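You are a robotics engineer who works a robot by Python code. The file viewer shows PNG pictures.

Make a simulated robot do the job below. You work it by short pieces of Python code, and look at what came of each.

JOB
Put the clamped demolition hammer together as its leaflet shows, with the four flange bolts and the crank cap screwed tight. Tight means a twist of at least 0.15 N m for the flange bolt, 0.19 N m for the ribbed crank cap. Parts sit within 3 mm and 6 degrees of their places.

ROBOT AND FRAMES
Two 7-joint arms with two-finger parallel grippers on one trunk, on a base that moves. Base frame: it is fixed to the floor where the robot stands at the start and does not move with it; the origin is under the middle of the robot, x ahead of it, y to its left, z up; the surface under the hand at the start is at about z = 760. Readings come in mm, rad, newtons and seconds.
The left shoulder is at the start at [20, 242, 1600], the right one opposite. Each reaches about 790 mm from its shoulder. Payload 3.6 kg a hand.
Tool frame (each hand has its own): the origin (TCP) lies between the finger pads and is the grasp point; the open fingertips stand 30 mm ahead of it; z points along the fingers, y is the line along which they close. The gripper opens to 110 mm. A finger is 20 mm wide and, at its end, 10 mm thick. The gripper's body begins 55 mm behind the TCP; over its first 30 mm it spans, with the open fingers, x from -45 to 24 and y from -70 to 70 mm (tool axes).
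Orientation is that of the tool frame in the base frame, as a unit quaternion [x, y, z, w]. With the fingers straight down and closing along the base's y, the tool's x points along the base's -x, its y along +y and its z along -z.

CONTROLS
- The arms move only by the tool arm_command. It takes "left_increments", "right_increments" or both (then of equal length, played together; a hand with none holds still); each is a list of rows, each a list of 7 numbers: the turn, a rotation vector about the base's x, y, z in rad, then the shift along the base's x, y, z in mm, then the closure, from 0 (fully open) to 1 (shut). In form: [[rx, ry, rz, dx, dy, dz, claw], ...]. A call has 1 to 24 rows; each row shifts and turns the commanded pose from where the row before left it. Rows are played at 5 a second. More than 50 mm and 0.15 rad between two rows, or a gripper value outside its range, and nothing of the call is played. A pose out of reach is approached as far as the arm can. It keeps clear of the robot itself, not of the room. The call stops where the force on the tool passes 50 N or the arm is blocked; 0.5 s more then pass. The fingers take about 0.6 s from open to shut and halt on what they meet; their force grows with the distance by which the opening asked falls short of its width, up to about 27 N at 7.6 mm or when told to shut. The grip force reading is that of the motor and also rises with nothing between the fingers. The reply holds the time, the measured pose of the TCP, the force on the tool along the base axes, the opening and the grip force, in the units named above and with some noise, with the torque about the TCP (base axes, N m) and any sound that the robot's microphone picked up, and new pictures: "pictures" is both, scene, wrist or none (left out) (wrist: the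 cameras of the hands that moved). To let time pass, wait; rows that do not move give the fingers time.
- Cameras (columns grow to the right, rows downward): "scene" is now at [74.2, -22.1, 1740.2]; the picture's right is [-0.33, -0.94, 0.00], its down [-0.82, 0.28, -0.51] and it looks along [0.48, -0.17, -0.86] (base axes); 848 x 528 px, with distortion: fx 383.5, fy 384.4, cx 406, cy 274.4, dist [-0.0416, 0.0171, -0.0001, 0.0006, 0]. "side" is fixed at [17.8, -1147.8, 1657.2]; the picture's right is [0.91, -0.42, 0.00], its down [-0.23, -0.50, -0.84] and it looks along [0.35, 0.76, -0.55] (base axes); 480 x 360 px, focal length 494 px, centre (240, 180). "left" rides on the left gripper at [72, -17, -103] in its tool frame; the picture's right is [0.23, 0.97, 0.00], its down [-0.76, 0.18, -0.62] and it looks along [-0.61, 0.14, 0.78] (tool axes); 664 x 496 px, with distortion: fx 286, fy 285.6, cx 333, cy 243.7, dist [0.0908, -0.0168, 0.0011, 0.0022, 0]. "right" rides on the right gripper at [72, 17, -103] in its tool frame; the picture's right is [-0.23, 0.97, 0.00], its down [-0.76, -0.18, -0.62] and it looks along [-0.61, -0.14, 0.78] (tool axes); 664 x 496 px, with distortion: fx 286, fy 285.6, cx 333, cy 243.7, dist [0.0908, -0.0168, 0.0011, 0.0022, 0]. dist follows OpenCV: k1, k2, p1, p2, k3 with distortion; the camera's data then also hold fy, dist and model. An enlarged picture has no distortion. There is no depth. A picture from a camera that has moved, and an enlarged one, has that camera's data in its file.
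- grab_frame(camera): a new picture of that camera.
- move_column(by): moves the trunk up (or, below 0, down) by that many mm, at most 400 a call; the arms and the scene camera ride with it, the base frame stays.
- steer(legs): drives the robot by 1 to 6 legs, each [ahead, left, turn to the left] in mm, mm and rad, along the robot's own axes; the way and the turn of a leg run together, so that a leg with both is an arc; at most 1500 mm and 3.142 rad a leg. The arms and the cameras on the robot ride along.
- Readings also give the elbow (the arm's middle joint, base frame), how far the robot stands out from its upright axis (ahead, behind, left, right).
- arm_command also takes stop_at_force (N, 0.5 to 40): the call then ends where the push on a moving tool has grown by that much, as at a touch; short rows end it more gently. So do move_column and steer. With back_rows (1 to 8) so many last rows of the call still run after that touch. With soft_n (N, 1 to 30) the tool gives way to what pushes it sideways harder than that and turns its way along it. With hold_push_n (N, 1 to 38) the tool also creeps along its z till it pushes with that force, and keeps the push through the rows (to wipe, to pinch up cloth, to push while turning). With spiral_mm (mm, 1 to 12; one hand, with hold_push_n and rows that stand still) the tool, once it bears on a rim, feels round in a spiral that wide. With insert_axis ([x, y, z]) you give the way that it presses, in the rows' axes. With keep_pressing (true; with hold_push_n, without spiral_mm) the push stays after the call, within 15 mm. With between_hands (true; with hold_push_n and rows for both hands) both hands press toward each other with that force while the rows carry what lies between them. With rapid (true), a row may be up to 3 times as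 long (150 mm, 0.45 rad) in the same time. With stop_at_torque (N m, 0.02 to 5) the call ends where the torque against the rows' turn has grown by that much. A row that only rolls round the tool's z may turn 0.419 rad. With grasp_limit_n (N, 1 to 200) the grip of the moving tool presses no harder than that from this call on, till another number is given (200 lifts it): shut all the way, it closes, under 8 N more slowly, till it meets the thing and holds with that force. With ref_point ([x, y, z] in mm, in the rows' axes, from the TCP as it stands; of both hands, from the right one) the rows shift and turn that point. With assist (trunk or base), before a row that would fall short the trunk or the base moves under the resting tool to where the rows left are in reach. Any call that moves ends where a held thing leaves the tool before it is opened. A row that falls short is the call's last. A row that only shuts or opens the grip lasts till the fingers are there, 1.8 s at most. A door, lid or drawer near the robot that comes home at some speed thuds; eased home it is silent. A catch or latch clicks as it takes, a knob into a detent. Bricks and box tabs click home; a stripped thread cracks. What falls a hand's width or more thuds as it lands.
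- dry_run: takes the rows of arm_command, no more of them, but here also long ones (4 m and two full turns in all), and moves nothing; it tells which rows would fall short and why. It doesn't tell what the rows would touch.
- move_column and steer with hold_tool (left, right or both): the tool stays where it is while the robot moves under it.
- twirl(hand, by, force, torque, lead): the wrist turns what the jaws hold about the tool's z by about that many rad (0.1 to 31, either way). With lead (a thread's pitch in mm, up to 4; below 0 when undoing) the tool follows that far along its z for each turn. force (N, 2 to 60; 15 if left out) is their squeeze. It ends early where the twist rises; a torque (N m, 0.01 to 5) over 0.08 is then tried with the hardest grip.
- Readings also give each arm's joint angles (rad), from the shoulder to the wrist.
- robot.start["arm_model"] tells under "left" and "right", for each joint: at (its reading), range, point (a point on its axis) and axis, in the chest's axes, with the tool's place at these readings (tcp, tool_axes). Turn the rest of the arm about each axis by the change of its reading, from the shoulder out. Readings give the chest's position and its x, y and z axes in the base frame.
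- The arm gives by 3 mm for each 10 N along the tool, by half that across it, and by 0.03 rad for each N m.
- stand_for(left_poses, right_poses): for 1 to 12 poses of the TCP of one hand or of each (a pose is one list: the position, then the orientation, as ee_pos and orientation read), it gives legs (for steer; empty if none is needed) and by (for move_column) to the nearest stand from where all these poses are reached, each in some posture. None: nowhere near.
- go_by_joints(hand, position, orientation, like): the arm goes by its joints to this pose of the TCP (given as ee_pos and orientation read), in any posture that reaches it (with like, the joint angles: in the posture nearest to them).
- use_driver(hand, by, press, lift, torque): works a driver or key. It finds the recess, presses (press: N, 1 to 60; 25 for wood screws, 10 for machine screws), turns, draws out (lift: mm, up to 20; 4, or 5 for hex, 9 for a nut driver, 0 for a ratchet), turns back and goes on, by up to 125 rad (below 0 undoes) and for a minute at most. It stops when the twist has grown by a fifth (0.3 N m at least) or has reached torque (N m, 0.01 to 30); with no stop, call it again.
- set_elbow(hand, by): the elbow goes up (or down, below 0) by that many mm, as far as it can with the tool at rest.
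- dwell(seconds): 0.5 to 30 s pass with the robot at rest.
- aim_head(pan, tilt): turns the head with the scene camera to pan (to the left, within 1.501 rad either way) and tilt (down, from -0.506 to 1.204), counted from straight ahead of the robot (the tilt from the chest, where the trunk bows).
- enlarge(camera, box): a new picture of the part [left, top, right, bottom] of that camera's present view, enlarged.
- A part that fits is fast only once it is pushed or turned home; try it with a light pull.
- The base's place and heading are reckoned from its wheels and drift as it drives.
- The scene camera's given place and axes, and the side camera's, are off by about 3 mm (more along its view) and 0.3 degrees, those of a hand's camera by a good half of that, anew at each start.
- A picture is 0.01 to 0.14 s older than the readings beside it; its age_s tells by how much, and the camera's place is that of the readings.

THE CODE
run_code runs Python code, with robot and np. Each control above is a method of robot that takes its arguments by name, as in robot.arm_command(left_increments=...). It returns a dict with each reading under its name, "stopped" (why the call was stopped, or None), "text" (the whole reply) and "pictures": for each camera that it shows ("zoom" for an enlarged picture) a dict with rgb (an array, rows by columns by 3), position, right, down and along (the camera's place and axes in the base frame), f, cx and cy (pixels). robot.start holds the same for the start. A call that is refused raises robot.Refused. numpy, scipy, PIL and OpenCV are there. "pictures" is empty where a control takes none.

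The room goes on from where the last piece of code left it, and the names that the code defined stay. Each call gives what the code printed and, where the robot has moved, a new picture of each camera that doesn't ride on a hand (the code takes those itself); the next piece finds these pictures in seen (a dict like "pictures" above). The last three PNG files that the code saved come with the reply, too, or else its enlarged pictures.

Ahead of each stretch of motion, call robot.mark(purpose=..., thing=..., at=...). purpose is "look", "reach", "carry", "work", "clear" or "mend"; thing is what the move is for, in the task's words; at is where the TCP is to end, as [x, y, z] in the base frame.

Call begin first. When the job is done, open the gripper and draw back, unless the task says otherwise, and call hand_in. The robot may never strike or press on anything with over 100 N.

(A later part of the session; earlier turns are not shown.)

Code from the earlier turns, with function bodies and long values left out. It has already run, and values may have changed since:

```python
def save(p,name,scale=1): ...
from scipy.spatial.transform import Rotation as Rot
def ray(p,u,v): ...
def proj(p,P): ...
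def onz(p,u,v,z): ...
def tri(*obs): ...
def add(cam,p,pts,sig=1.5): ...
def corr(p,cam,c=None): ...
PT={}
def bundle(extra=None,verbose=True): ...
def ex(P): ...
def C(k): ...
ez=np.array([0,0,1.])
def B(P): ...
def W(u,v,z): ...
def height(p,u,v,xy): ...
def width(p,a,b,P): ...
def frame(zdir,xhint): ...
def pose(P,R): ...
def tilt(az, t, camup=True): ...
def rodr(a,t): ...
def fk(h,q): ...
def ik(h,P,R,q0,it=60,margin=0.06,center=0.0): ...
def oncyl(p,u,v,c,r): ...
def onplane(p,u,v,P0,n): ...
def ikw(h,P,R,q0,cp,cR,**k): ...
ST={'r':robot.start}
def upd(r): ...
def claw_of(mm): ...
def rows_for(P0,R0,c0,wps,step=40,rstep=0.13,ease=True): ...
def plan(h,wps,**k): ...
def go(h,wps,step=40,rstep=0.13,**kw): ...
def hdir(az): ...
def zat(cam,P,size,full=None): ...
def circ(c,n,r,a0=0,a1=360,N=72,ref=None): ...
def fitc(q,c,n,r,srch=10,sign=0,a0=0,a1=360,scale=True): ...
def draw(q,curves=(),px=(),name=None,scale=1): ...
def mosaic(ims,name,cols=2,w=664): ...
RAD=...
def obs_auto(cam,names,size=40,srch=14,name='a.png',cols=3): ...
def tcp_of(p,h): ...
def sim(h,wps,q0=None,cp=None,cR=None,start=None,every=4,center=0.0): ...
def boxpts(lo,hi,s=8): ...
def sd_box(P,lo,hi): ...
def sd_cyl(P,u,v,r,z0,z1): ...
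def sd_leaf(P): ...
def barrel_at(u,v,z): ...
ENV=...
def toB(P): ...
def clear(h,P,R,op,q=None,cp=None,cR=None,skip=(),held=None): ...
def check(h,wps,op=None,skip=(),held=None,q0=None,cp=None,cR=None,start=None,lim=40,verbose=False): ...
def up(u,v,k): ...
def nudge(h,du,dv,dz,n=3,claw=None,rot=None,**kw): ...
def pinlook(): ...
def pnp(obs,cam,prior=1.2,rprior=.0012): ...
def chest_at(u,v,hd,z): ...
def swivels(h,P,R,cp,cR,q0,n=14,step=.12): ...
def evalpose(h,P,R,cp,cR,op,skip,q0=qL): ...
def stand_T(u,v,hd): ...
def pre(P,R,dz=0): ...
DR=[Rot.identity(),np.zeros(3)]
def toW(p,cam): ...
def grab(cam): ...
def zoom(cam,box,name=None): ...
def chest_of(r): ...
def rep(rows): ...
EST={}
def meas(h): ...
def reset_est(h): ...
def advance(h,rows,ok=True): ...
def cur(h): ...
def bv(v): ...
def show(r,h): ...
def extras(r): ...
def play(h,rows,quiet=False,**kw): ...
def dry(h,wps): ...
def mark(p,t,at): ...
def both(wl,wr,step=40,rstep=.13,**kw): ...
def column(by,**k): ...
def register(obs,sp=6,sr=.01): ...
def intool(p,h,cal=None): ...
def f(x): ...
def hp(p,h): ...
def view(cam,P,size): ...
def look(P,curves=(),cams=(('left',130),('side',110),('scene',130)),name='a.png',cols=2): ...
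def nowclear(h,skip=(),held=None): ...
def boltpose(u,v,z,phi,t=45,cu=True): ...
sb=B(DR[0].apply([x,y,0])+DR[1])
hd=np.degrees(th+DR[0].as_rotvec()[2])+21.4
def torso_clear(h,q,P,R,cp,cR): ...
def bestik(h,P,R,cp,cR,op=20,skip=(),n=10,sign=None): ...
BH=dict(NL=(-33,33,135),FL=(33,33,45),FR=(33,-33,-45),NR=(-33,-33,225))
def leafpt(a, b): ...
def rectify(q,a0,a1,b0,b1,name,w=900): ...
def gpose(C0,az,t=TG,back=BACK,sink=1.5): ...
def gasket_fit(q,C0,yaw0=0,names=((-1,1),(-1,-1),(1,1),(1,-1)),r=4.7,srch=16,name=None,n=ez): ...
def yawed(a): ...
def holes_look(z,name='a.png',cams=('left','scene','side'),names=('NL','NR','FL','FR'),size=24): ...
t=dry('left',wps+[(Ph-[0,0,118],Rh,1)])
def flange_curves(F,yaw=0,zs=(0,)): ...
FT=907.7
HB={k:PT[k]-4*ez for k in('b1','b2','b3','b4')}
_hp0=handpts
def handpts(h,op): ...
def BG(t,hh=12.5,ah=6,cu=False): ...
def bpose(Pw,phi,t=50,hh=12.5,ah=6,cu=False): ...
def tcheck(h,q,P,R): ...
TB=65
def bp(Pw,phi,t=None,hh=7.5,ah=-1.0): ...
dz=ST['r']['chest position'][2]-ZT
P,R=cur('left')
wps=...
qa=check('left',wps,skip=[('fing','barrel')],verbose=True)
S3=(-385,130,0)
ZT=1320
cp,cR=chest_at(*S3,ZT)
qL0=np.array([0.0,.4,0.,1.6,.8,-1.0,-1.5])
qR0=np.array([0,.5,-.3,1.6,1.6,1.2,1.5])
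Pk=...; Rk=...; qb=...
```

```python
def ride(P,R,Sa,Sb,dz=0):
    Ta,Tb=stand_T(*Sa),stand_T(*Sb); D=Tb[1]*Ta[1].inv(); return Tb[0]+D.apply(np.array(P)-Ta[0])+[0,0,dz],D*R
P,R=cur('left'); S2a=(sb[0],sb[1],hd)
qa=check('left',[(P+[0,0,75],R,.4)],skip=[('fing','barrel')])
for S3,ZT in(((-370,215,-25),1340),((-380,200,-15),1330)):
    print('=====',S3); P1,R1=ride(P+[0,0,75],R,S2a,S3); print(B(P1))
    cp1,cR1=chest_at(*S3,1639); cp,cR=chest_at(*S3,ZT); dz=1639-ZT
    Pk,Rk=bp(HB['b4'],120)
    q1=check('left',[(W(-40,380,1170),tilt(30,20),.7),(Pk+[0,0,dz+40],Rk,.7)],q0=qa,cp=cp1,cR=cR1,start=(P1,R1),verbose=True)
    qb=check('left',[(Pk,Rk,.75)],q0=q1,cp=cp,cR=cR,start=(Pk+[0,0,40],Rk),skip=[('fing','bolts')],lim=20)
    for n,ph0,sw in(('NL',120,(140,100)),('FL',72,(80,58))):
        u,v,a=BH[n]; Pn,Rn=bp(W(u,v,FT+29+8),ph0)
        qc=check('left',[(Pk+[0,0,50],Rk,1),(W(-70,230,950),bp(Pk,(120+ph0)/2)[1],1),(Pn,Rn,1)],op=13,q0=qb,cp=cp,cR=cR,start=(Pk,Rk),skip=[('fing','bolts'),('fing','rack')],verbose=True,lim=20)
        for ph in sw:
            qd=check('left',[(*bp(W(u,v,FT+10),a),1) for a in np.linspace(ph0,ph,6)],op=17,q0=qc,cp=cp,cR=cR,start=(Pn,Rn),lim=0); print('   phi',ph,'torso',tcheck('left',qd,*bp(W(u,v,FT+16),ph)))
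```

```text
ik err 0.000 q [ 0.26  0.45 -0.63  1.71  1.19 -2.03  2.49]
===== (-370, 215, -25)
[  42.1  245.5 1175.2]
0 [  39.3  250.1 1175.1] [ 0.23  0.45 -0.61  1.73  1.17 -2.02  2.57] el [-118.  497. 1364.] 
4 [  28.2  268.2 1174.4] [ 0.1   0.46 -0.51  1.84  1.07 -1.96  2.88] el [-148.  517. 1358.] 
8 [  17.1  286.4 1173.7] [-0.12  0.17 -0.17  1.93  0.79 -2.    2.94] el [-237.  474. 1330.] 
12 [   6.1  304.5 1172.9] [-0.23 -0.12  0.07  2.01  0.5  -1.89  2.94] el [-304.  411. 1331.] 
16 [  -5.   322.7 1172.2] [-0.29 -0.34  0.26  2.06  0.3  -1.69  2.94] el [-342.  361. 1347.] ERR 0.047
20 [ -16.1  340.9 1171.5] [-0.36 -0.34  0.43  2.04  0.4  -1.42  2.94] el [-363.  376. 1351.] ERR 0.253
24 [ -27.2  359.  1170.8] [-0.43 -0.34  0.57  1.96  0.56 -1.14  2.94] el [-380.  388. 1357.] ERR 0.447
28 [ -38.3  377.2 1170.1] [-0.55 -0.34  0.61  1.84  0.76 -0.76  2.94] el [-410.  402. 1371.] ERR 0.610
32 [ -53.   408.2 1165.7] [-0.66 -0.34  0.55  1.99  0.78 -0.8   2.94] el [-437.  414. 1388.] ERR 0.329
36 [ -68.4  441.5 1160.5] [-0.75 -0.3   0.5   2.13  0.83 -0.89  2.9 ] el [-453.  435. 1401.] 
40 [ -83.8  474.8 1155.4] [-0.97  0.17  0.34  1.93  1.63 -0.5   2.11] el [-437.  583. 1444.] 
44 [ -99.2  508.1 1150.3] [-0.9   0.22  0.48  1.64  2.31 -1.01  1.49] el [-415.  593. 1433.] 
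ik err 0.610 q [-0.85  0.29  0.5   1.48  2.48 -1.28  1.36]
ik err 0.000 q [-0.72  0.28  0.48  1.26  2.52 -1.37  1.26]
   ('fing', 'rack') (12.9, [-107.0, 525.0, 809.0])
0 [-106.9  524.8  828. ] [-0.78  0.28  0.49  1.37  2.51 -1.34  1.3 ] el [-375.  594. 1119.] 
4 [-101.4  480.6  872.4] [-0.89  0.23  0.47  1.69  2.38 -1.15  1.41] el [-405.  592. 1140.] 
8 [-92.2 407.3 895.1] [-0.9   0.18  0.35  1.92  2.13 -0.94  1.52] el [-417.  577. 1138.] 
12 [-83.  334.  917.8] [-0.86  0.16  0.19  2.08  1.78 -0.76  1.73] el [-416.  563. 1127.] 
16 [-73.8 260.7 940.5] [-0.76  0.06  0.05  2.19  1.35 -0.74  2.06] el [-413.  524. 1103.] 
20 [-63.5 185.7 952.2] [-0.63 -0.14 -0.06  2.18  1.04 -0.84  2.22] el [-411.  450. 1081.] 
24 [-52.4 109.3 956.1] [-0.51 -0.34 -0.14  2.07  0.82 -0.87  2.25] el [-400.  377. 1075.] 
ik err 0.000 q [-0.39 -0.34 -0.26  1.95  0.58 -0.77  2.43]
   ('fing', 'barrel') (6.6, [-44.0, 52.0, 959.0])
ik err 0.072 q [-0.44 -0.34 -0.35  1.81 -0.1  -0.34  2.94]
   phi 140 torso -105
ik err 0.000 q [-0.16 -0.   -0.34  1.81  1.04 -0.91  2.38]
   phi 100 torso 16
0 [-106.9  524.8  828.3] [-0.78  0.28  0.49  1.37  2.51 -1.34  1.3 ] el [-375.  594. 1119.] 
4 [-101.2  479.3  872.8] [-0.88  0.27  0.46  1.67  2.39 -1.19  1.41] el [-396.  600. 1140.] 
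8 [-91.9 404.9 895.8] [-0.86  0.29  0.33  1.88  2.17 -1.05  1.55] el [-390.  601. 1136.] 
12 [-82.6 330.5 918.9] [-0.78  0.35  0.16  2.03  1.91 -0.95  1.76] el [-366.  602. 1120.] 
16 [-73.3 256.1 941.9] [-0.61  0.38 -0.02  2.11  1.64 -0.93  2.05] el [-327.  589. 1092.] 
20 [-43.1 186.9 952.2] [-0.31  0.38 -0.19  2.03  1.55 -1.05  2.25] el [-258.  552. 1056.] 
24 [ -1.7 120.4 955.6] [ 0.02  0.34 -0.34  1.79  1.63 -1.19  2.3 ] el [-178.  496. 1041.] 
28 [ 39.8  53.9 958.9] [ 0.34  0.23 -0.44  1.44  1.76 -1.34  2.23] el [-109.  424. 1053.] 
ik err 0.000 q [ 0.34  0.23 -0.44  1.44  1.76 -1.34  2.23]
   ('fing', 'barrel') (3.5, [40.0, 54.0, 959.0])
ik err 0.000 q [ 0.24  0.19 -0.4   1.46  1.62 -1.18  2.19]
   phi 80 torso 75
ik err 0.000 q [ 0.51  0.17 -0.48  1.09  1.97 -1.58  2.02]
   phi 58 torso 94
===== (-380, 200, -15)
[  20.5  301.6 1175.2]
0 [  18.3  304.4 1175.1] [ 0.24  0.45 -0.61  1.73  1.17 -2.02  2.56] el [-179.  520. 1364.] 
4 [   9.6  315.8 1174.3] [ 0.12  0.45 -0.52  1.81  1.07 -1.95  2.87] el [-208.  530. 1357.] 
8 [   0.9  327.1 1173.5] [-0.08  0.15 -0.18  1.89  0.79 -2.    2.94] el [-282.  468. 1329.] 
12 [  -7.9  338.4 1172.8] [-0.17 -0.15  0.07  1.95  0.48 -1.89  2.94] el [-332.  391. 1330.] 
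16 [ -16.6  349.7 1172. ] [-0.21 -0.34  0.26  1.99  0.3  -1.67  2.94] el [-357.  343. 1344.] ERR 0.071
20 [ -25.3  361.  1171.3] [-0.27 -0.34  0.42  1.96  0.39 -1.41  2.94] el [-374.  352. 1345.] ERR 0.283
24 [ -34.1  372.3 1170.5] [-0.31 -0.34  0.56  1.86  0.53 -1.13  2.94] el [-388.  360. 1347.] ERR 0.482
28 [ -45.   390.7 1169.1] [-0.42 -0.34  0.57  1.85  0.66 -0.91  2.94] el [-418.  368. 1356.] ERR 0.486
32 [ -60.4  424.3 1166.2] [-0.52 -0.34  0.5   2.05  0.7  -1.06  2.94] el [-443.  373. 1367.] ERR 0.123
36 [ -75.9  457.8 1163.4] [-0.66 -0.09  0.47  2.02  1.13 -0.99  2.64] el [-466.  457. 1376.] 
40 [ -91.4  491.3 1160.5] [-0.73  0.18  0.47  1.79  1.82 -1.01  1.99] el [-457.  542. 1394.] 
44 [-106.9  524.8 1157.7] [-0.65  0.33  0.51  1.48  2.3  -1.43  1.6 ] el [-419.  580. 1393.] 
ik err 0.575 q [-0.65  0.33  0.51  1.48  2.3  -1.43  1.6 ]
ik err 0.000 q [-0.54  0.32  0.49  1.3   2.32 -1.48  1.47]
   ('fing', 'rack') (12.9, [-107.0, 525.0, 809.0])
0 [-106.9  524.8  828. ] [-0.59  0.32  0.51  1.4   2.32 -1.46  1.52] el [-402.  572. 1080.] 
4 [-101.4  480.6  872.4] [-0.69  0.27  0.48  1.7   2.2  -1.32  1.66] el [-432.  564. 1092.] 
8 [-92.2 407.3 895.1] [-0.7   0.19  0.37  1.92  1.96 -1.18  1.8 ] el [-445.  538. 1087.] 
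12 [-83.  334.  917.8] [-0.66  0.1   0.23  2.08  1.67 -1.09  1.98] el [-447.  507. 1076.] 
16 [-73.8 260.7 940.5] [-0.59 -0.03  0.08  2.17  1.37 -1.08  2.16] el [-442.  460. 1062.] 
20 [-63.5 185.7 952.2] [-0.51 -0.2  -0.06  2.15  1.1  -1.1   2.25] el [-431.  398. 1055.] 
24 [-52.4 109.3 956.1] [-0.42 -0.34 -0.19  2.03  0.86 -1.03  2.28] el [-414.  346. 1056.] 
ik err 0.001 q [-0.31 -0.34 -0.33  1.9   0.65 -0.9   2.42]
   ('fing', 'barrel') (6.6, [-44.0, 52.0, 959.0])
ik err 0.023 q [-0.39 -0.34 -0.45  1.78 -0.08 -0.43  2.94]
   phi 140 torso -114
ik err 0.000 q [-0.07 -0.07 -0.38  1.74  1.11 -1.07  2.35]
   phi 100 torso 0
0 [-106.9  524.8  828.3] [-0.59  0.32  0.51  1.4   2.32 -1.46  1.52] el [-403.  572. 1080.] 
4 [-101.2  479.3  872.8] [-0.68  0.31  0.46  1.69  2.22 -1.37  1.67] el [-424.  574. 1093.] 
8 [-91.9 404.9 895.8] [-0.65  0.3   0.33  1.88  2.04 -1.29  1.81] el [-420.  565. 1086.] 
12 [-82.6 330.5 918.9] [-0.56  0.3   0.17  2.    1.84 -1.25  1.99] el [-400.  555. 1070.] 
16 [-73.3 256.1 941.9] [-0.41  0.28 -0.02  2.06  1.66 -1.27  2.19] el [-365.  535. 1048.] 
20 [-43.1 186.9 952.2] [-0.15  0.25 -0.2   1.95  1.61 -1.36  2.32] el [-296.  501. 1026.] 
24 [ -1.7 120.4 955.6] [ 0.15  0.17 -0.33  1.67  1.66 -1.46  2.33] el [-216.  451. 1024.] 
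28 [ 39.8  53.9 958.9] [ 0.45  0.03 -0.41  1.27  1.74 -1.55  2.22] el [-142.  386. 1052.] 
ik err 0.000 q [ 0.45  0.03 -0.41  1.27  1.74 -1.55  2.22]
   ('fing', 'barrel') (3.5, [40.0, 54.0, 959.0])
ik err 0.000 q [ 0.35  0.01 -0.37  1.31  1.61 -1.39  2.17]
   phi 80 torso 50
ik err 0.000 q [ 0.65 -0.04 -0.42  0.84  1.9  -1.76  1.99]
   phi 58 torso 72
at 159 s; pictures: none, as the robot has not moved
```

```python
def mystand():
    x,y,th=ST['r']['robot x, y, heading']; p=DR[0].apply([x,y,0])+DR[1]; b=B(p); return b[0],b[1],np.degrees(th+DR[0].as_rotvec()[2])+21.4
def drive(S,**k):
    Ta,Tb=stand_T(*mystand()),stand_T(*S); d=Ta[1].inv().apply(Tb[0]-Ta[0])[:2]; w=(Ta[1].inv()*Tb[1]).as_rotvec()[2]
    V=np.eye(2) if abs(w)<1e-3 else np.array([[np.sin(w),-(1-np.cos(w))],[1-np.cos(w),np.sin(w)]])/w
    r=upd(robot.steer(legs=[[*map(float,np.linalg.solve(V,d)),float(w)]],**k)); EST.clear(); print('stand',np.round(mystand(),1),r['stopped'],extras(r)); return r
P,R=cur('left')
r=go('left',[(P+[0,0,78],R,claw_of(66),3)])
mark('reach','flange bolt',bp(HB['b4'],115)[0])
r=drive((-368,218,-27))
r=upd(robot.aim_head(pan=0.15,tilt=1.1))
show(r,'left'); Pk,Rk=bp(HB['b4'],115); dz=ST['r']['chest position'][2]-1340
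P,R=cur('left')
wps=[(W(-30,400,1170),Rot.from_rotvec(0.3*(Rk*R.inv()).as_rotvec())*R,claw_of(50)),(Pk+[0,0,dz+40],Rk,claw_of(28))]
check('left',wps,verbose=True); dry('left',wps)
```

```text
left t 160.4 B [  -0.2   -0.2 1177.8] z [ 0.001  0.001 -1.   ] x [-1.     0.001 -0.001] Fb [-0.1 -0.1 -0.1] Tb [-0.02  0.    0.  ] open 66.0 grip 0.1 q [ 0.26  0.44 -0.62  1.72  1.19 -2.05  2.5 ] el [  55.  284. 1367.] 
stand [-370.7  217.2  -27.9] None []
left t 164.1 B [  42.4  232.2 1178. ] z [-0.002  0.001 -1.   ] x [-0.762 -0.647  0.   ] Fb [ 0.2 -0.9  0.2] Tb [ 0.01 -0.02 -0.03] open 66.0 grip 0.1 q [ 0.26  0.44 -0.62  1.72  1.19 -2.05  2.5 ] el [ -99.  484. 1368.] 
0 [  34.5  250.4 1177.2] [ 0.19  0.5  -0.58  1.79  1.2  -1.99  2.5 ] el [-110.  508. 1367.] 
4 [   3.1  323.2 1173.7] [-0.13  0.7  -0.38  1.98  1.2  -1.67  2.4 ] el [-156.  597. 1392.] 
8 [ -28.3  396.1 1170.2] [-0.53  0.83 -0.1   2.04  1.25 -1.26  2.2 ] el [-209.  665. 1441.] 
12 [ -54.2  440.4 1162.9] [-0.84  0.76  0.14  1.94  1.58 -0.89  1.79] el [-272.  685. 1469.] 
16 [ -79.7  483.  1155.3] [-0.94  0.56  0.3   1.73  2.16 -0.95  1.35] el [-333.  666. 1463.] 
20 [-105.2  525.7 1147.8] [-0.91  0.4   0.4   1.44  2.63 -1.24  1.23] el [-364.  636. 1445.] 
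ik err 0.000 q [-0.91  0.4   0.4   1.44  2.63 -1.24  1.23]
5 every row is in reach
at 164 s; pictures: scene, side
```

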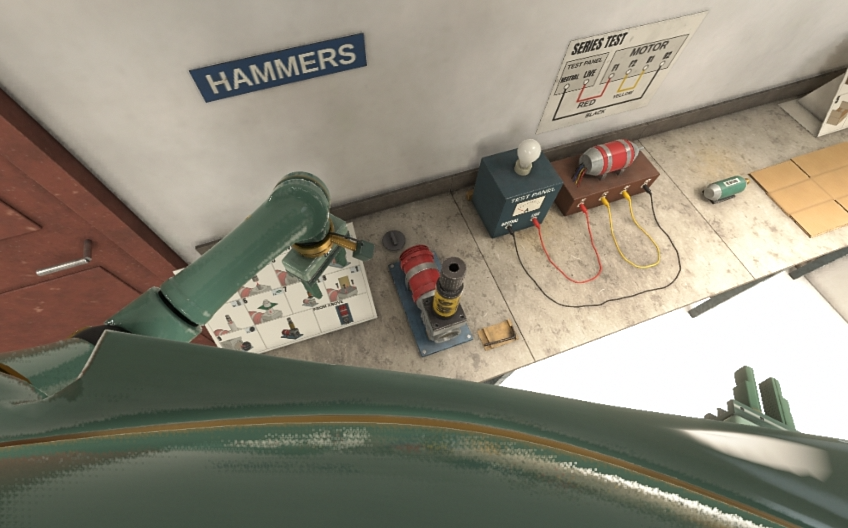

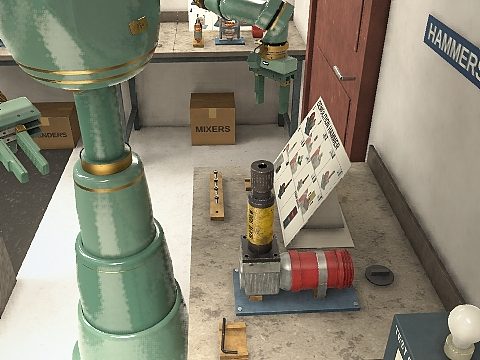

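```python
for k in BH: PT['h'+k]=np.r_[PT[k][:2],FT]; RAD['h'+k]=4.5
o=obs_auto('scene',['hNL','hNR','hFL','boltL','boltR'],name='b.png',cols=5,srch=20)
mend=register([(a,b,PT[n],u,v) for a,b,n,u,v,_ in o])
P,R=cur('left')
wps=[(W(-30,400,1170),Rot.from_rotvec(0.3*(Rk*R.inv()).as_rotvec())*R,claw_of(50)),(Pk+[0,0,dz+40],Rk,claw_of(26))]
r=go('left',wps); r=column(-dz); show(r,'left'); nowclear('left'); nowclear('right')
q=view('left',PT['b4'],110); ims=[]
for k in('b4','b3'):
    c1,s1,e,uv=fitc(q,PT[k],ez,6.2,20,0); print(k,B(onz(q,*c1,PT[k][2])),B(PT[k]),s1,e); ims.append(uv[::3])
draw(q,[circ(PT[k],ez,6.2,N=16) for k in('b4','b3')],px=ims,name='a.png',scale=1.5);
```

```text
scene hNL off [2.8 1.7] r 4.46 rms 0.36 px/mm 2.7
scene hNR off [2.7 2. ] r 4.55 rms 0.28 px/mm 2.7
scene hFL off [3.4 1.3] r 4.33 rms 0.38 px/mm 2.6
scene boltL off [2.3 1.7] r 4.89 rms 0.41 px/mm 2.4
scene boltR off [2.2 1.9] r 4.84 rms 0.43 px/mm 2.3
drift [ 0.539 -0.153] 0.11528880446983238 jit [ 0. -0.  0.] res [-0.1  0.   0.2 -0.  -0.4  0.2 -0.  -0.2  0.3  0.1]
left t 167.4 B [-105.   525.6 1147.6] z [ 0.384 -0.821 -0.423] x [ 0.178 -0.384  0.906] Fb [-0.6 -0.6 -0.1] Tb [ 0.01  0.01 -0.01] open 26.6 grip 0.0 q [-0.88  0.33  0.47  1.44  2.54 -1.31  1.3 ] el [-370.  622. 1435.] 
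chest [175.6, -49.9, 1342.5] None []
left t 171.6 B [-105.6  527.2  848.8] z [ 0.383 -0.82  -0.425] x [ 0.176 -0.387  0.905] Fb [ 0.7  1.1 -0.9] Tb [-0.01 -0.   -0.02] open 26.6 grip 0.0 q [-0.89  0.38  0.41  1.42  2.65 -1.27  1.2 ] el [-355.  629. 1152.] 
[(30, 'fing', 'bolts'), (53, 'fing', 'rack'), (67, 'fing', 'table'), (72, 'body', 'table'), (88, 'body', 'rack')]
[(274, 'fing', 'table'), (299, 'body', 'table'), (310, 'fing', 'key'), (331, 'body', 'key'), (342, 'body', 'barrel')]
b4 [-94.9 505.4 798.4] [-95.9 505.8 798.4] 1.027902723827706 0.7888753115940842
b3 [-94.7 457.5 798.5] [-95.6 458.  798.5] 0.9963169444928317 1.701856939981797
at 172 s; pictures: scene, side, b.png, a.png
```

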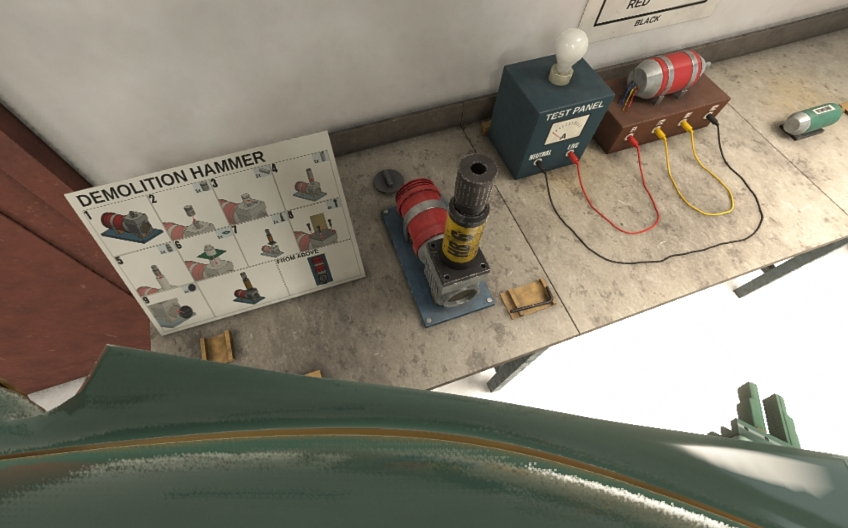

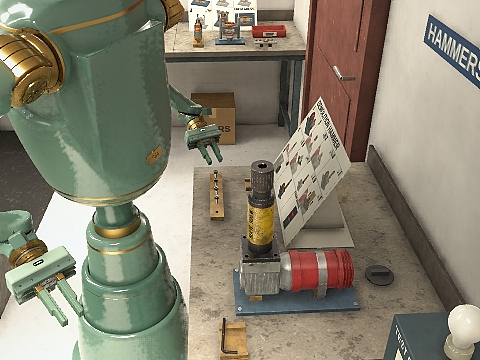

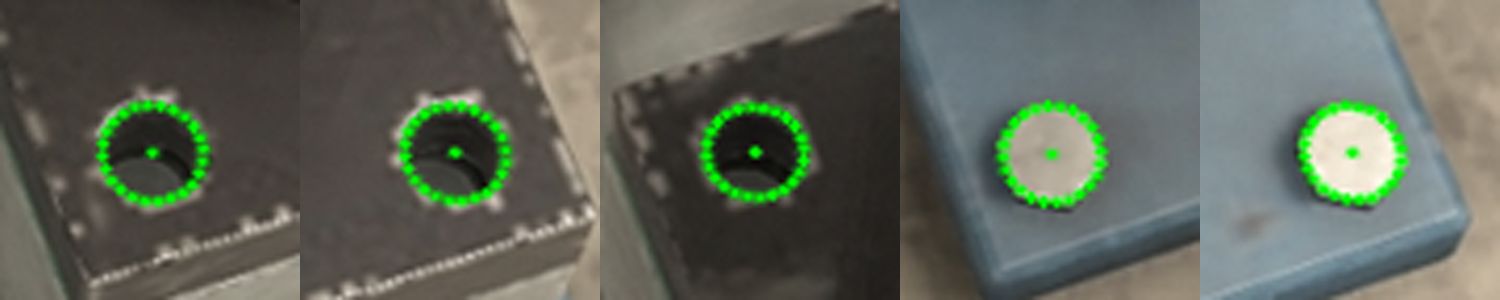

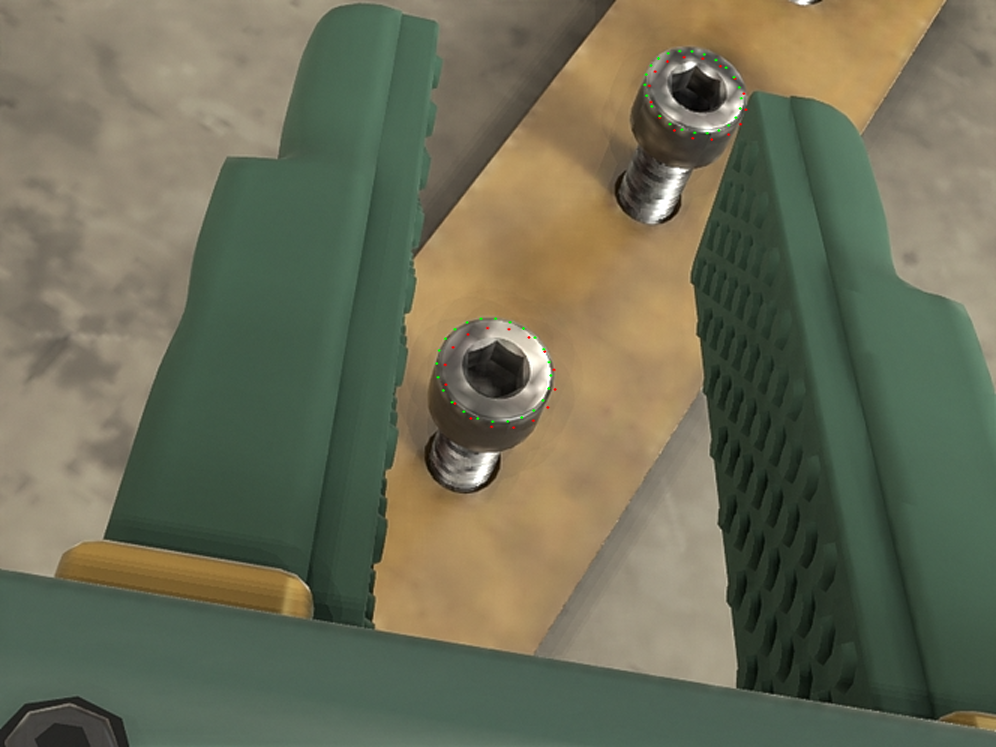

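```python
def head_fit(h,P0,size=60,srch=22,name='a.png',r=6.2,extra=()):
    q=view(h,P0,size); c1,s1,e,uv=fitc(q,P0,ez,r,srch,0); T=onz(q,*c1,P0[2]); P,R=cur(h)
    print('head top',B(T),'scale',round(s1,3),'rms',round(e,2),'in tool',R.inv().apply(T-P).round(1))
    if name: draw(q,[circ(T-8*ez,ez,6.5,N=20),circ(T-24*ez,ez,4,N=16),*extra],px=[uv[::3]],name=name,scale=1.5)
    return T
Pk,Rk=bp(W(-94.9,505.4,794.4),115)
r=go('left',[(Pk,Rk,claw_of(21),3)])
T=head_fit('left',W(-94.9,505.4,798.4))
look(T,[circ(T,ez,6.2,N=16),cur('left')[0]+cur('left')[1].apply([[a,b,30] for a in(-10,10) for b in(-10.5,10.5)])],cams=(('side',50),),name='b.png',cols=1)
```

```text
left t 172.8 B [-104.1  524.2  808.2] z [ 0.383 -0.822 -0.423] x [ 0.179 -0.383  0.906] Fb [ 1.2  0.6 -0.9] Tb [ 0.   -0.01 -0.01] open 20.7 grip 0.1 q [-0.72  0.3   0.48  1.23  2.54 -1.43  1.25] el [-342.  596. 1109.] 
head top [-95.3 504.6 798.4] scale 0.997 rms 0.79 in tool [ 0.2  0.4 23.6]
at 173 s; pictures: scene, side, a.png, b.png
```

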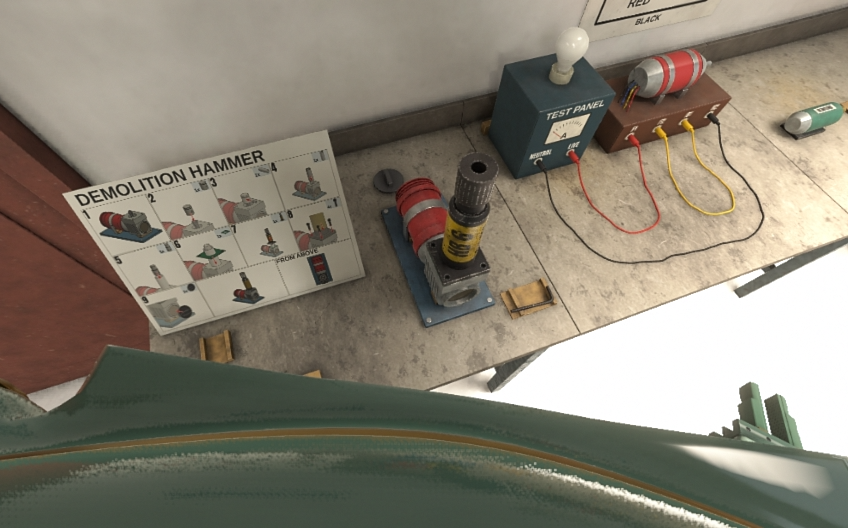

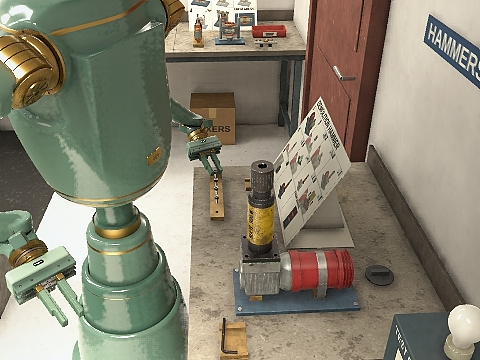

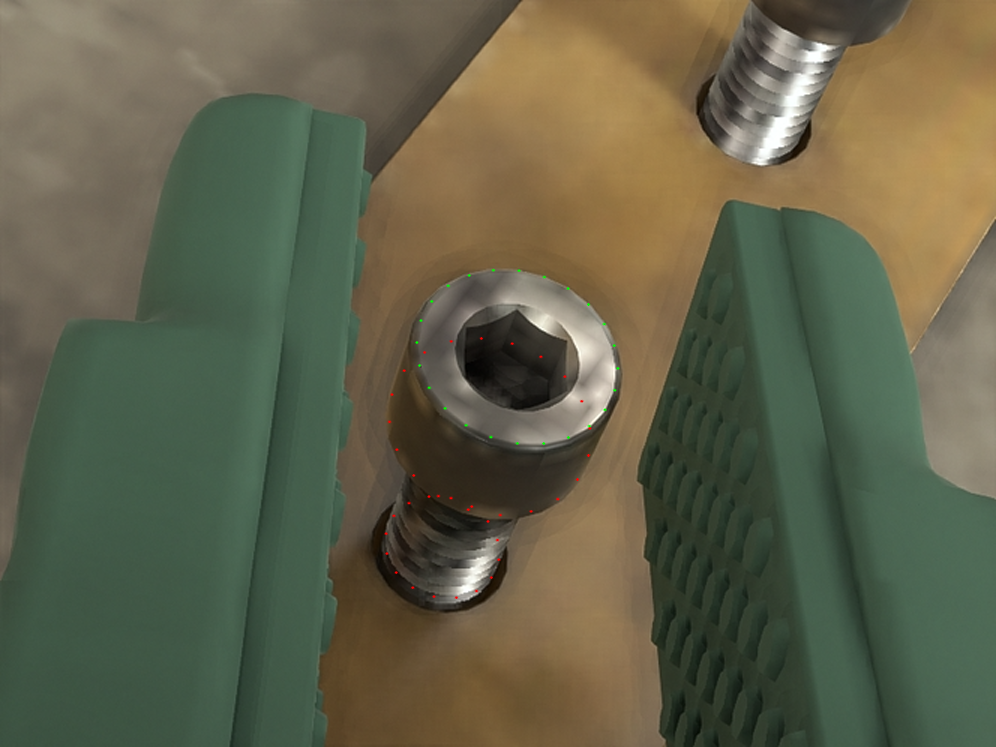

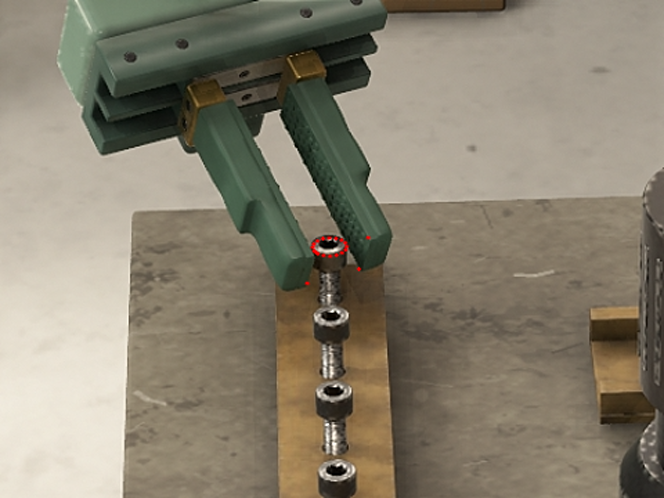

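```python
r=play('left',[[0]*6+[1]],grasp_limit_n=200)
T=head_fit('left',T,name=None); P,R=cur('left'); bt=R.inv().apply(T-P); bax=R.inv().apply(-ez)
def boltcurves(h,L=26):
    P,R=cur(h); T=P+R.apply(bt); a=R.apply(bax); return [circ(T,a,6.2,N=16),circ(T+8*a,a,6.5,N=16),circ(T+(8+L)*a,a,3.6,N=12)]
Rn=Rot.from_rotvec(ez*np.radians(3))*R; Pn=PT['hNL']+[0,0,36+7]-Rn.apply(bt)
wps=[(P+[0,0,40],R,1,3),(W(-85,330,930),R,1),(Pn+[0,0,8]+45*hdir(118),Rn,1),(Pn,Rn,1,2)]
check('left',wps,op=13,skip=[('fing','bolts'),('fing','rack')]); t=dry('left',wps+[(Pn-[0,0,25],Rn,1)]); assert 'every' in t
mark('carry','flange bolt',Pn-[0,0,20])
r=go('left',wps)
look(PT['hNL']+[0,0,15],boltcurves('left')+[circ(PT['hNL'],ez,4.5,N=16)],cams=(('left',70),('side',60),('scene',70)))
```

```text
left t 173.3 B [-104.1  523.7  808.1] z [ 0.382 -0.822 -0.423] x [ 0.179 -0.383  0.906] Fb [-0.3  0.8  0.9] Tb [ 0.03 -0.01 -0.03] open 11.5 grip 27.3 q [-0.72  0.3   0.48  1.23  2.54 -1.43  1.24] el [-342.  596. 1109.] 
head top [-95.4 504.2 798.4] scale 1.001 rms 0.59 in tool [ 0.3  0.4 23.5]
ik err 0.001 q [-0.39 -0.34 -0.24  1.97  0.62 -0.8   2.42]
   ('fing', 'barrel') (5.7, [-43.0, 52.0, 960.0])
9 left hand would fall short: row 7 (row 7: the arm would meet the robot's body; short by 59.0 mm and 0.017 rad; another posture of the arm reaches the last pose; with assist the robot looks for a place from which the rows are in reach)
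Traceback (most recent call last):
  File "code86", line 7, in <module>
    check('left',wps,op=13,skip=[('fing','bolts'),('fing','rack')]); t=dry('left',wps+[(Pn-[0,0,25],Rn,1)]); assert 'every' in t
                                                                                                                    ^^^^^^^^^^^^
AssertionError
at 173 s; pictures: scene, side, 941_zoom.png
```

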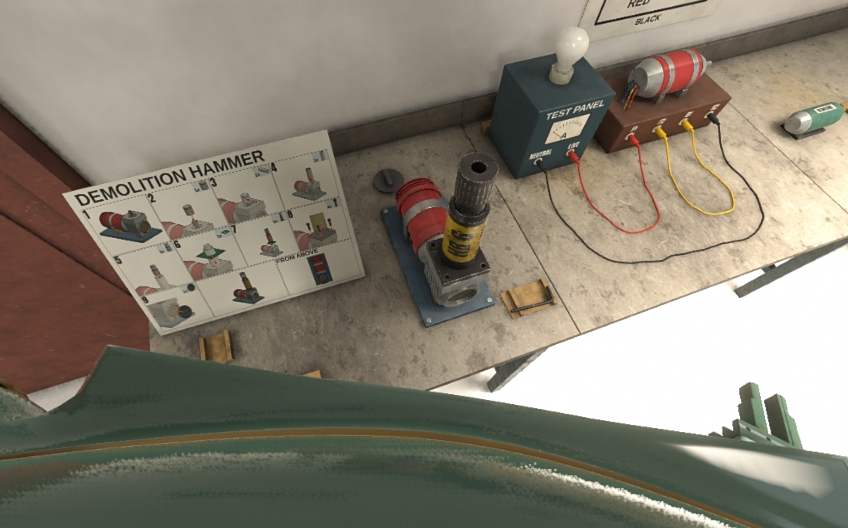

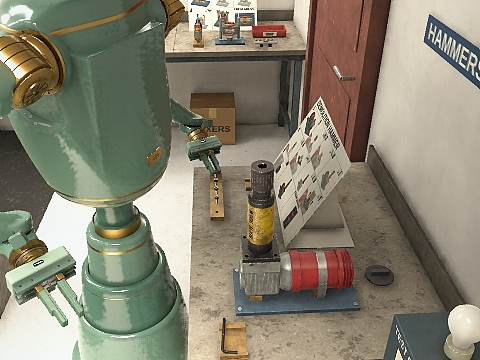

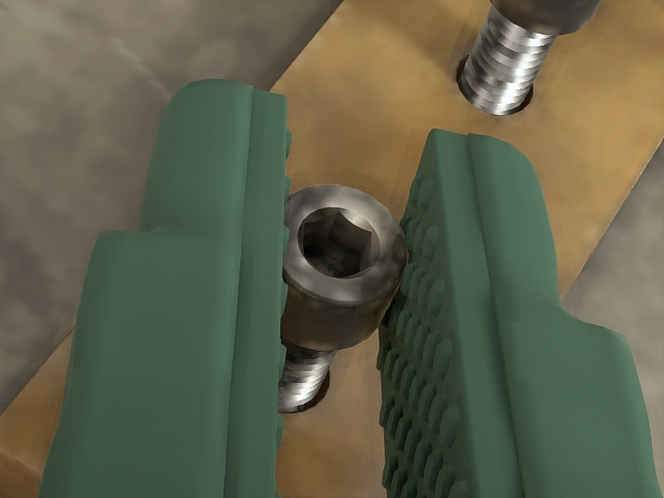

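```python
def yaw(R,a): return Rot.from_rotvec(ez*np.radians(a))*R
for mid,fin in((-30,-5),(-45,-5),(-45,5),(-25,-10)):
    Rn=yaw(R,fin); Pn=PT['hNL']+[0,0,36+7]-Rn.apply(bt)
    wps=[(P+[0,0,40],R,1,3),(W(-50,300,930),yaw(R,mid),1),(Pn+[0,0,8]+45*hdir(115+fin),yaw(R,(mid+fin)/2),1),(Pn,Rn,1,2)]
    print(mid,fin); qd=check('left',wps,op=13,skip=[('fing','bolts'),('fing','rack')],lim=20); t=dry('left',wps+[(Pn-[0,0,35],Rn,1)])
```

```text
-30 -5
ik err 0.000 q [-0.3  -0.16 -0.29  1.96  0.75 -0.88  2.51]
   ('fing', 'barrel') (3.5, [-40.0, 53.0, 960.0])
10 every row is in reach
-45 -5
ik err 0.000 q [-0.29 -0.14 -0.3   1.96  0.73 -0.86  2.54]
   ('fing', 'barrel') (3.5, [-40.0, 53.0, 960.0])
10 every row is in reach
-45 5
ik err 0.000 q [-0.4  -0.32 -0.27  1.97  0.53 -0.74  2.5 ]
   ('fing', 'barrel') (6.1, [-43.0, 52.0, 960.0])
10 left hand would fall short: row 10 (row 10: the arm would meet the robot's body; short by 29.0 mm and 0.105 rad; another posture of the arm reaches the last pose; with assist the robot looks for a place from which the rows are in reach)
-25 -10
ik err 0.000 q [-0.25 -0.09 -0.3   1.95  0.86 -0.94  2.51]
   ('fing', 'barrel') (2.1, [-38.0, 54.0, 960.0])
10 every row is in reach
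at 173 s; pictures: scene, side
```

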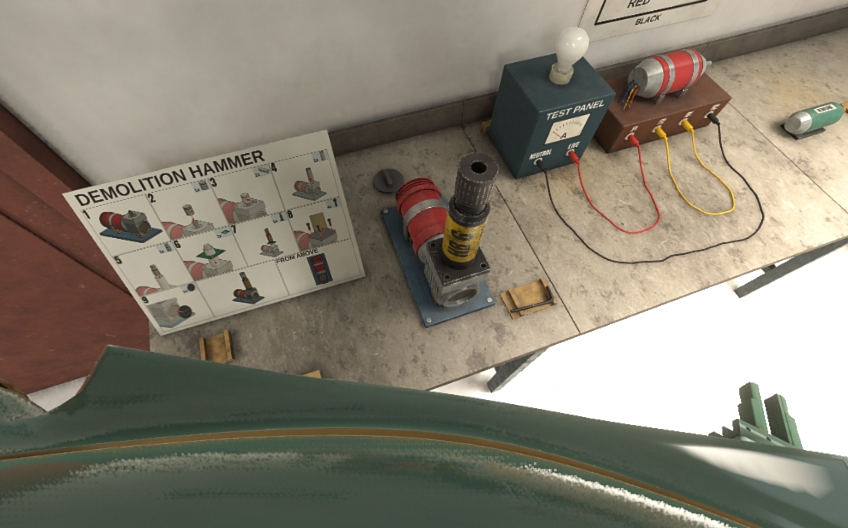

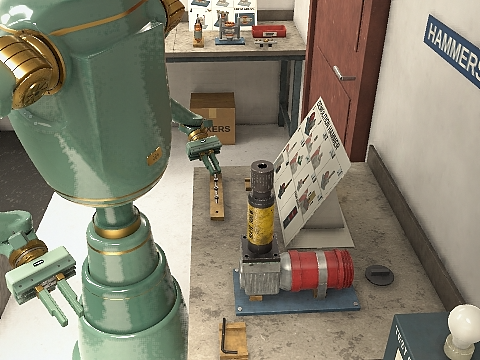

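```python
Rn=yaw(R,-3); Pn=PT['hNL']+[0,0,36+7]-Rn.apply(bt)
wps=[(P+[0,0,40],R,1,3),(W(-50,300,930),yaw(R,-35),1),(Pn+[0,0,8]+45*hdir(110),yaw(R,-15),1),(Pn,Rn,1,2)]
t=dry('left',wps+[(Pn-[0,0,35],Rn,1)]); assert 'every' in t
mark('carry','flange bolt',Pn-[0,0,20])
r=go('left',wps)
look(PT['hNL']+[0,0,15],boltcurves('left')+[circ(PT['hNL'],ez,4.5,N=16)],cams=(('left',70),('side',60),('scene',70)))
```

```text
10 every row is in reach
est off by [-0.67   6.548  2.005]
left t 177.8 B [-43.6  58.9 962.4] z [ 0.316 -0.85  -0.423] x [ 0.148 -0.396  0.906] Fb [-0.2 -0.4 -0.2] Tb [-0.   -0.02 -0.02] open 11.5 grip 26.8 q [-0.3  -0.08 -0.35  1.99  0.69 -0.82  2.62] el [-309.  425. 1039.] 
   | left hand out of reach, approached as far as the arm can: row 18 (row 18: the arm would meet the robot's body; short by 7.0 mm and 0.035 rad)
at 178 s; pictures: scene, side, a.png
```

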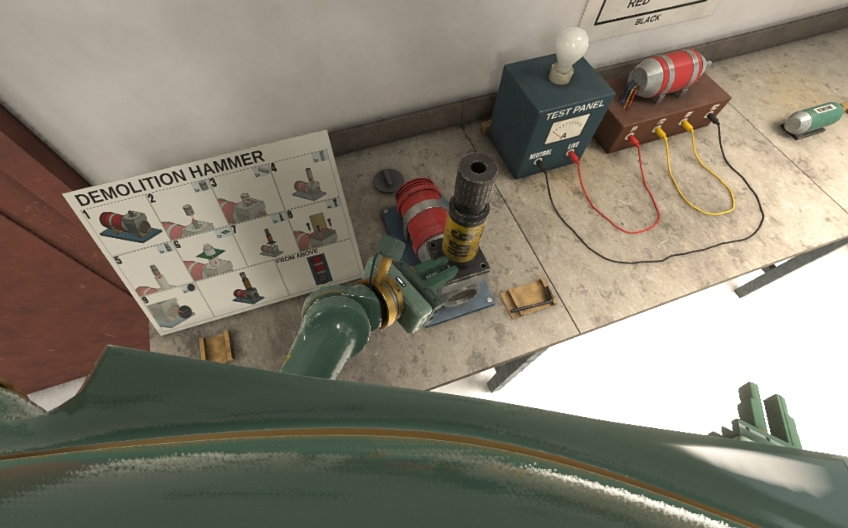

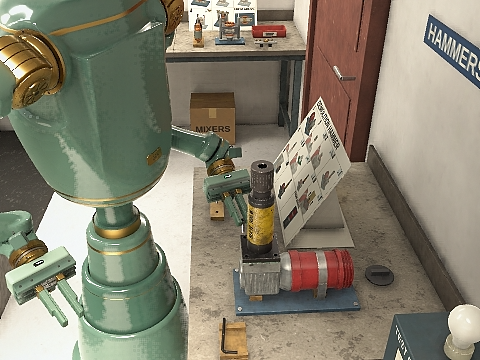

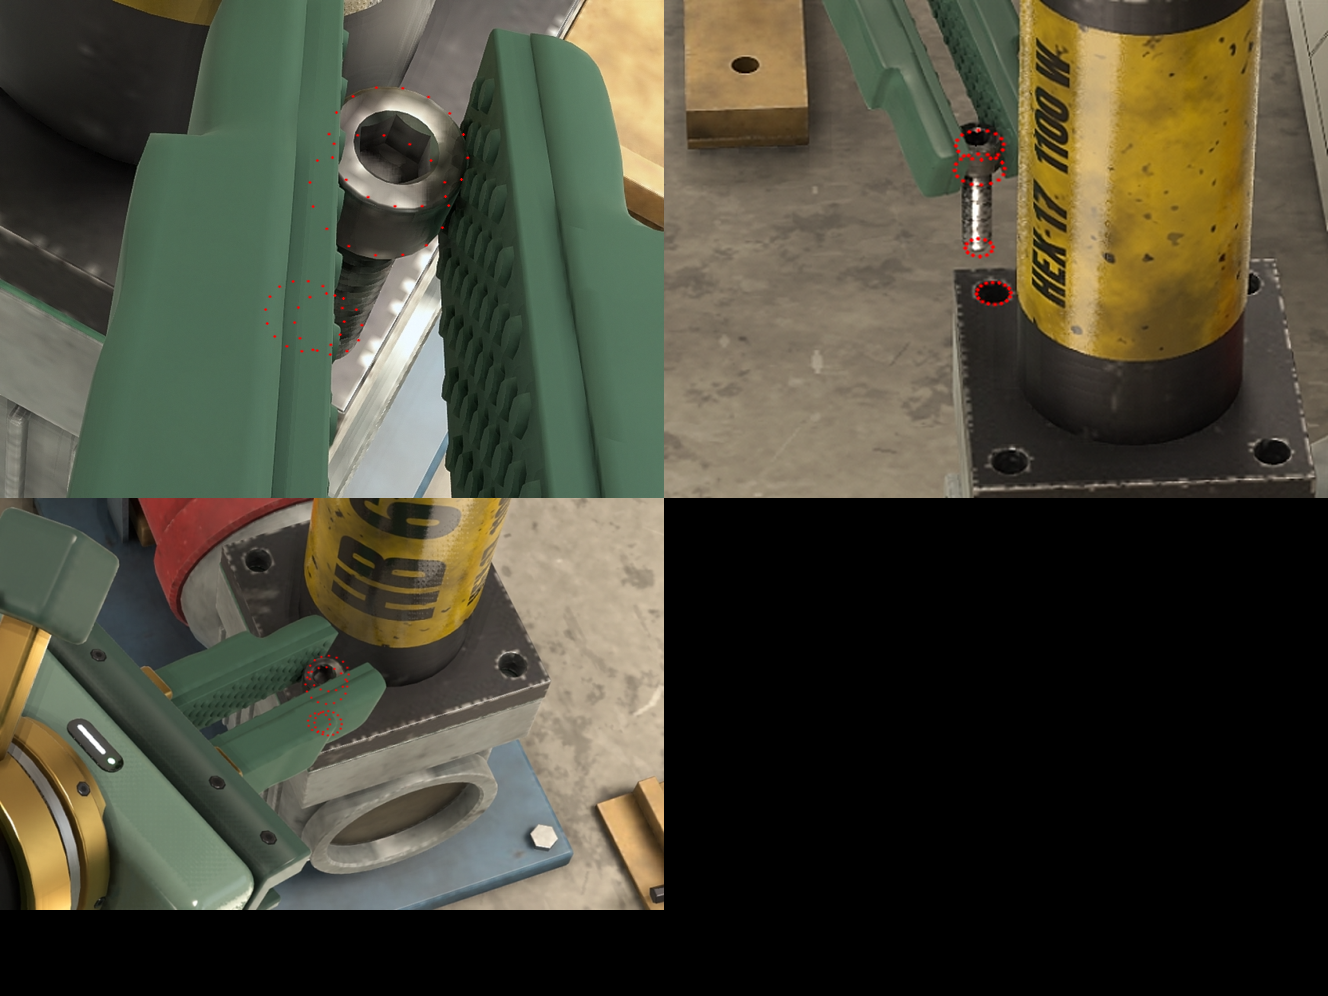

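```python
r=upd(robot.set_elbow(hand='left',by=55)); reset_est('left'); show(r,'left'); print(extras(r)); nowclear('left')
P,R=cur('left'); print('tip',B(P+R.apply(bt+34*bax)))
for a in(0,10,20): dry('left',[(PT['hNL']+[0,0,10]-yaw(R,a).apply(bt),yaw(R,a),1)])
```

```text
left t 178.3 B [-42.7  59.9 963.3] z [ 0.315 -0.85  -0.421] x [ 0.149 -0.394  0.907] Fb [-0.1  0.4 -0.4] Tb [-0.01 -0.   -0.01] open 11.5 grip 26.9 q [-0.3  -0.07 -0.34  1.99  0.7  -0.82  2.62] el [-308.  424. 1039.] 
['left hand out of reach, approached as far as the arm can: row 1']
[(11, 'fing', 'barrel'), (49, 'fing', 'house'), (66, 'fing', 'motor'), (82, 'body', 'barrel'), (89, 'cam', 'barrel')]
tip [-35.6  39.7 919.6]
1 every row is in reach
1 every row is in reach
1 left hand would fall short: row 1 (row 1: the arm would meet the robot's body; short by 19.0 mm and 0.175 rad; another posture of the arm reaches the last pose; with assist the robot looks for a place from which the rows are in reach)
at 178 s; pictures: scene, side
```

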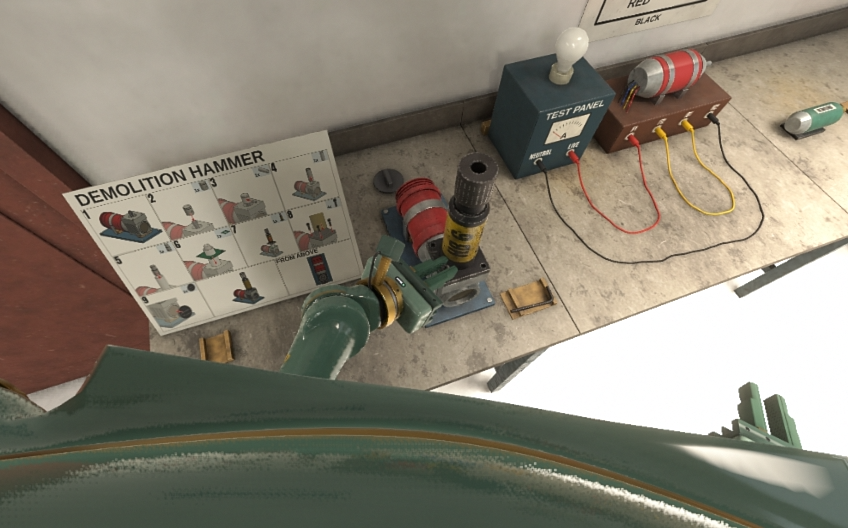

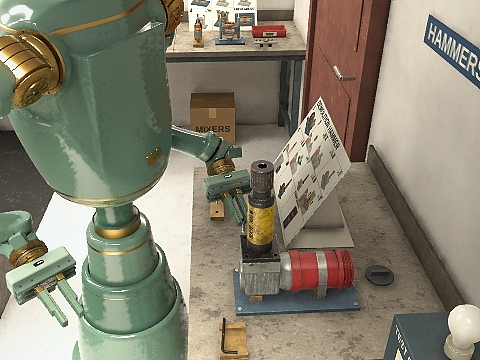

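```python
cp,cR=chest_of(ST['r']); q0=np.array(ST['r']['left_joint angles']); P,R=cur('left')
S=swivels('left',P,R,cp,cR,q0,n=12,step=.08)
for q in sorted(S,key=lambda q:q[1]): 
    el=cp+cR@fk('left',q)[2][3]; print(q.round(2),B(el).round(),tcheck('left',q,P,R),round([x[0] for x in clear('left',P,R,13,q,cp,cR) if x[1] in('fore','elbow','upper')][0]))
```

```text
[-0.36 -0.32 -0.17  1.99  0.83 -0.99  2.33] [-353.  367. 1058.] -73 170
[-0.34 -0.24 -0.23  1.99  0.79 -0.93  2.43] [-340.  388. 1049.] -55 170
[-0.32 -0.15 -0.29  1.99  0.75 -0.88  2.52] [-325.  407. 1042.] -37 170
[-0.3  -0.07 -0.34  1.99  0.7  -0.83  2.63] [-309.  424. 1037.] -20 170
[-0.27 -0.   -0.4   1.99  0.64 -0.78  2.73] [-292.  440. 1034.] -3 170
[-0.24  0.07 -0.45  1.99  0.58 -0.75  2.84] [-276.  453. 1032.] 10 170
[-0.21  0.12 -0.5   1.99  0.52 -0.72  2.94] [-260.  464. 1031.] 21 170
at 178 s; pictures: none, as the robot has not moved
```

```python
r=upd(robot.set_elbow(hand='left',by=-6)); reset_est('left'); show(r,'left'); print(extras(r))
P,R=cur('left'); Rn=tilt(108+180,TB); 
Pn=PT['hNL']+[0,0,34+6]-Rn.apply(bt); d=Pn-P; print(bv(d))
r=go('left',[(P+d*0.4,Rot.from_rotvec(.4*(Rn*R.inv()).as_rotvec())*R,1,2)]); print('meas',B(meas('left')[0]))
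```

```text
left t 178.9 B [-42.2  60.1 963.4] z [ 0.316 -0.85  -0.421] x [ 0.148 -0.395  0.907] Fb [-0.5  0.1  0.4] Tb [-0.01 -0.01 -0.02] open 11.5 grip 26.9 q [-0.28 -0.02 -0.38  1.99  0.66 -0.79  2.69] el [-296.  437. 1036.] 
[]
[ 2.978 -6.567 -6.051]
left t 180.1 B [-41.3  57.2 960.6] z [ 0.303 -0.855 -0.422] x [ 0.142 -0.397  0.907] Fb [ 0.6  1.2 -0.2] Tb [-0.01  0.02 -0.03] open 11.5 grip 27.3 q [-0.28 -0.05 -0.36  1.97  0.71 -0.81  2.62] el [-302.  429. 1036.] 
meas [-41.7  56.8 960.2]
at 180 s; pictures: scene, side
```

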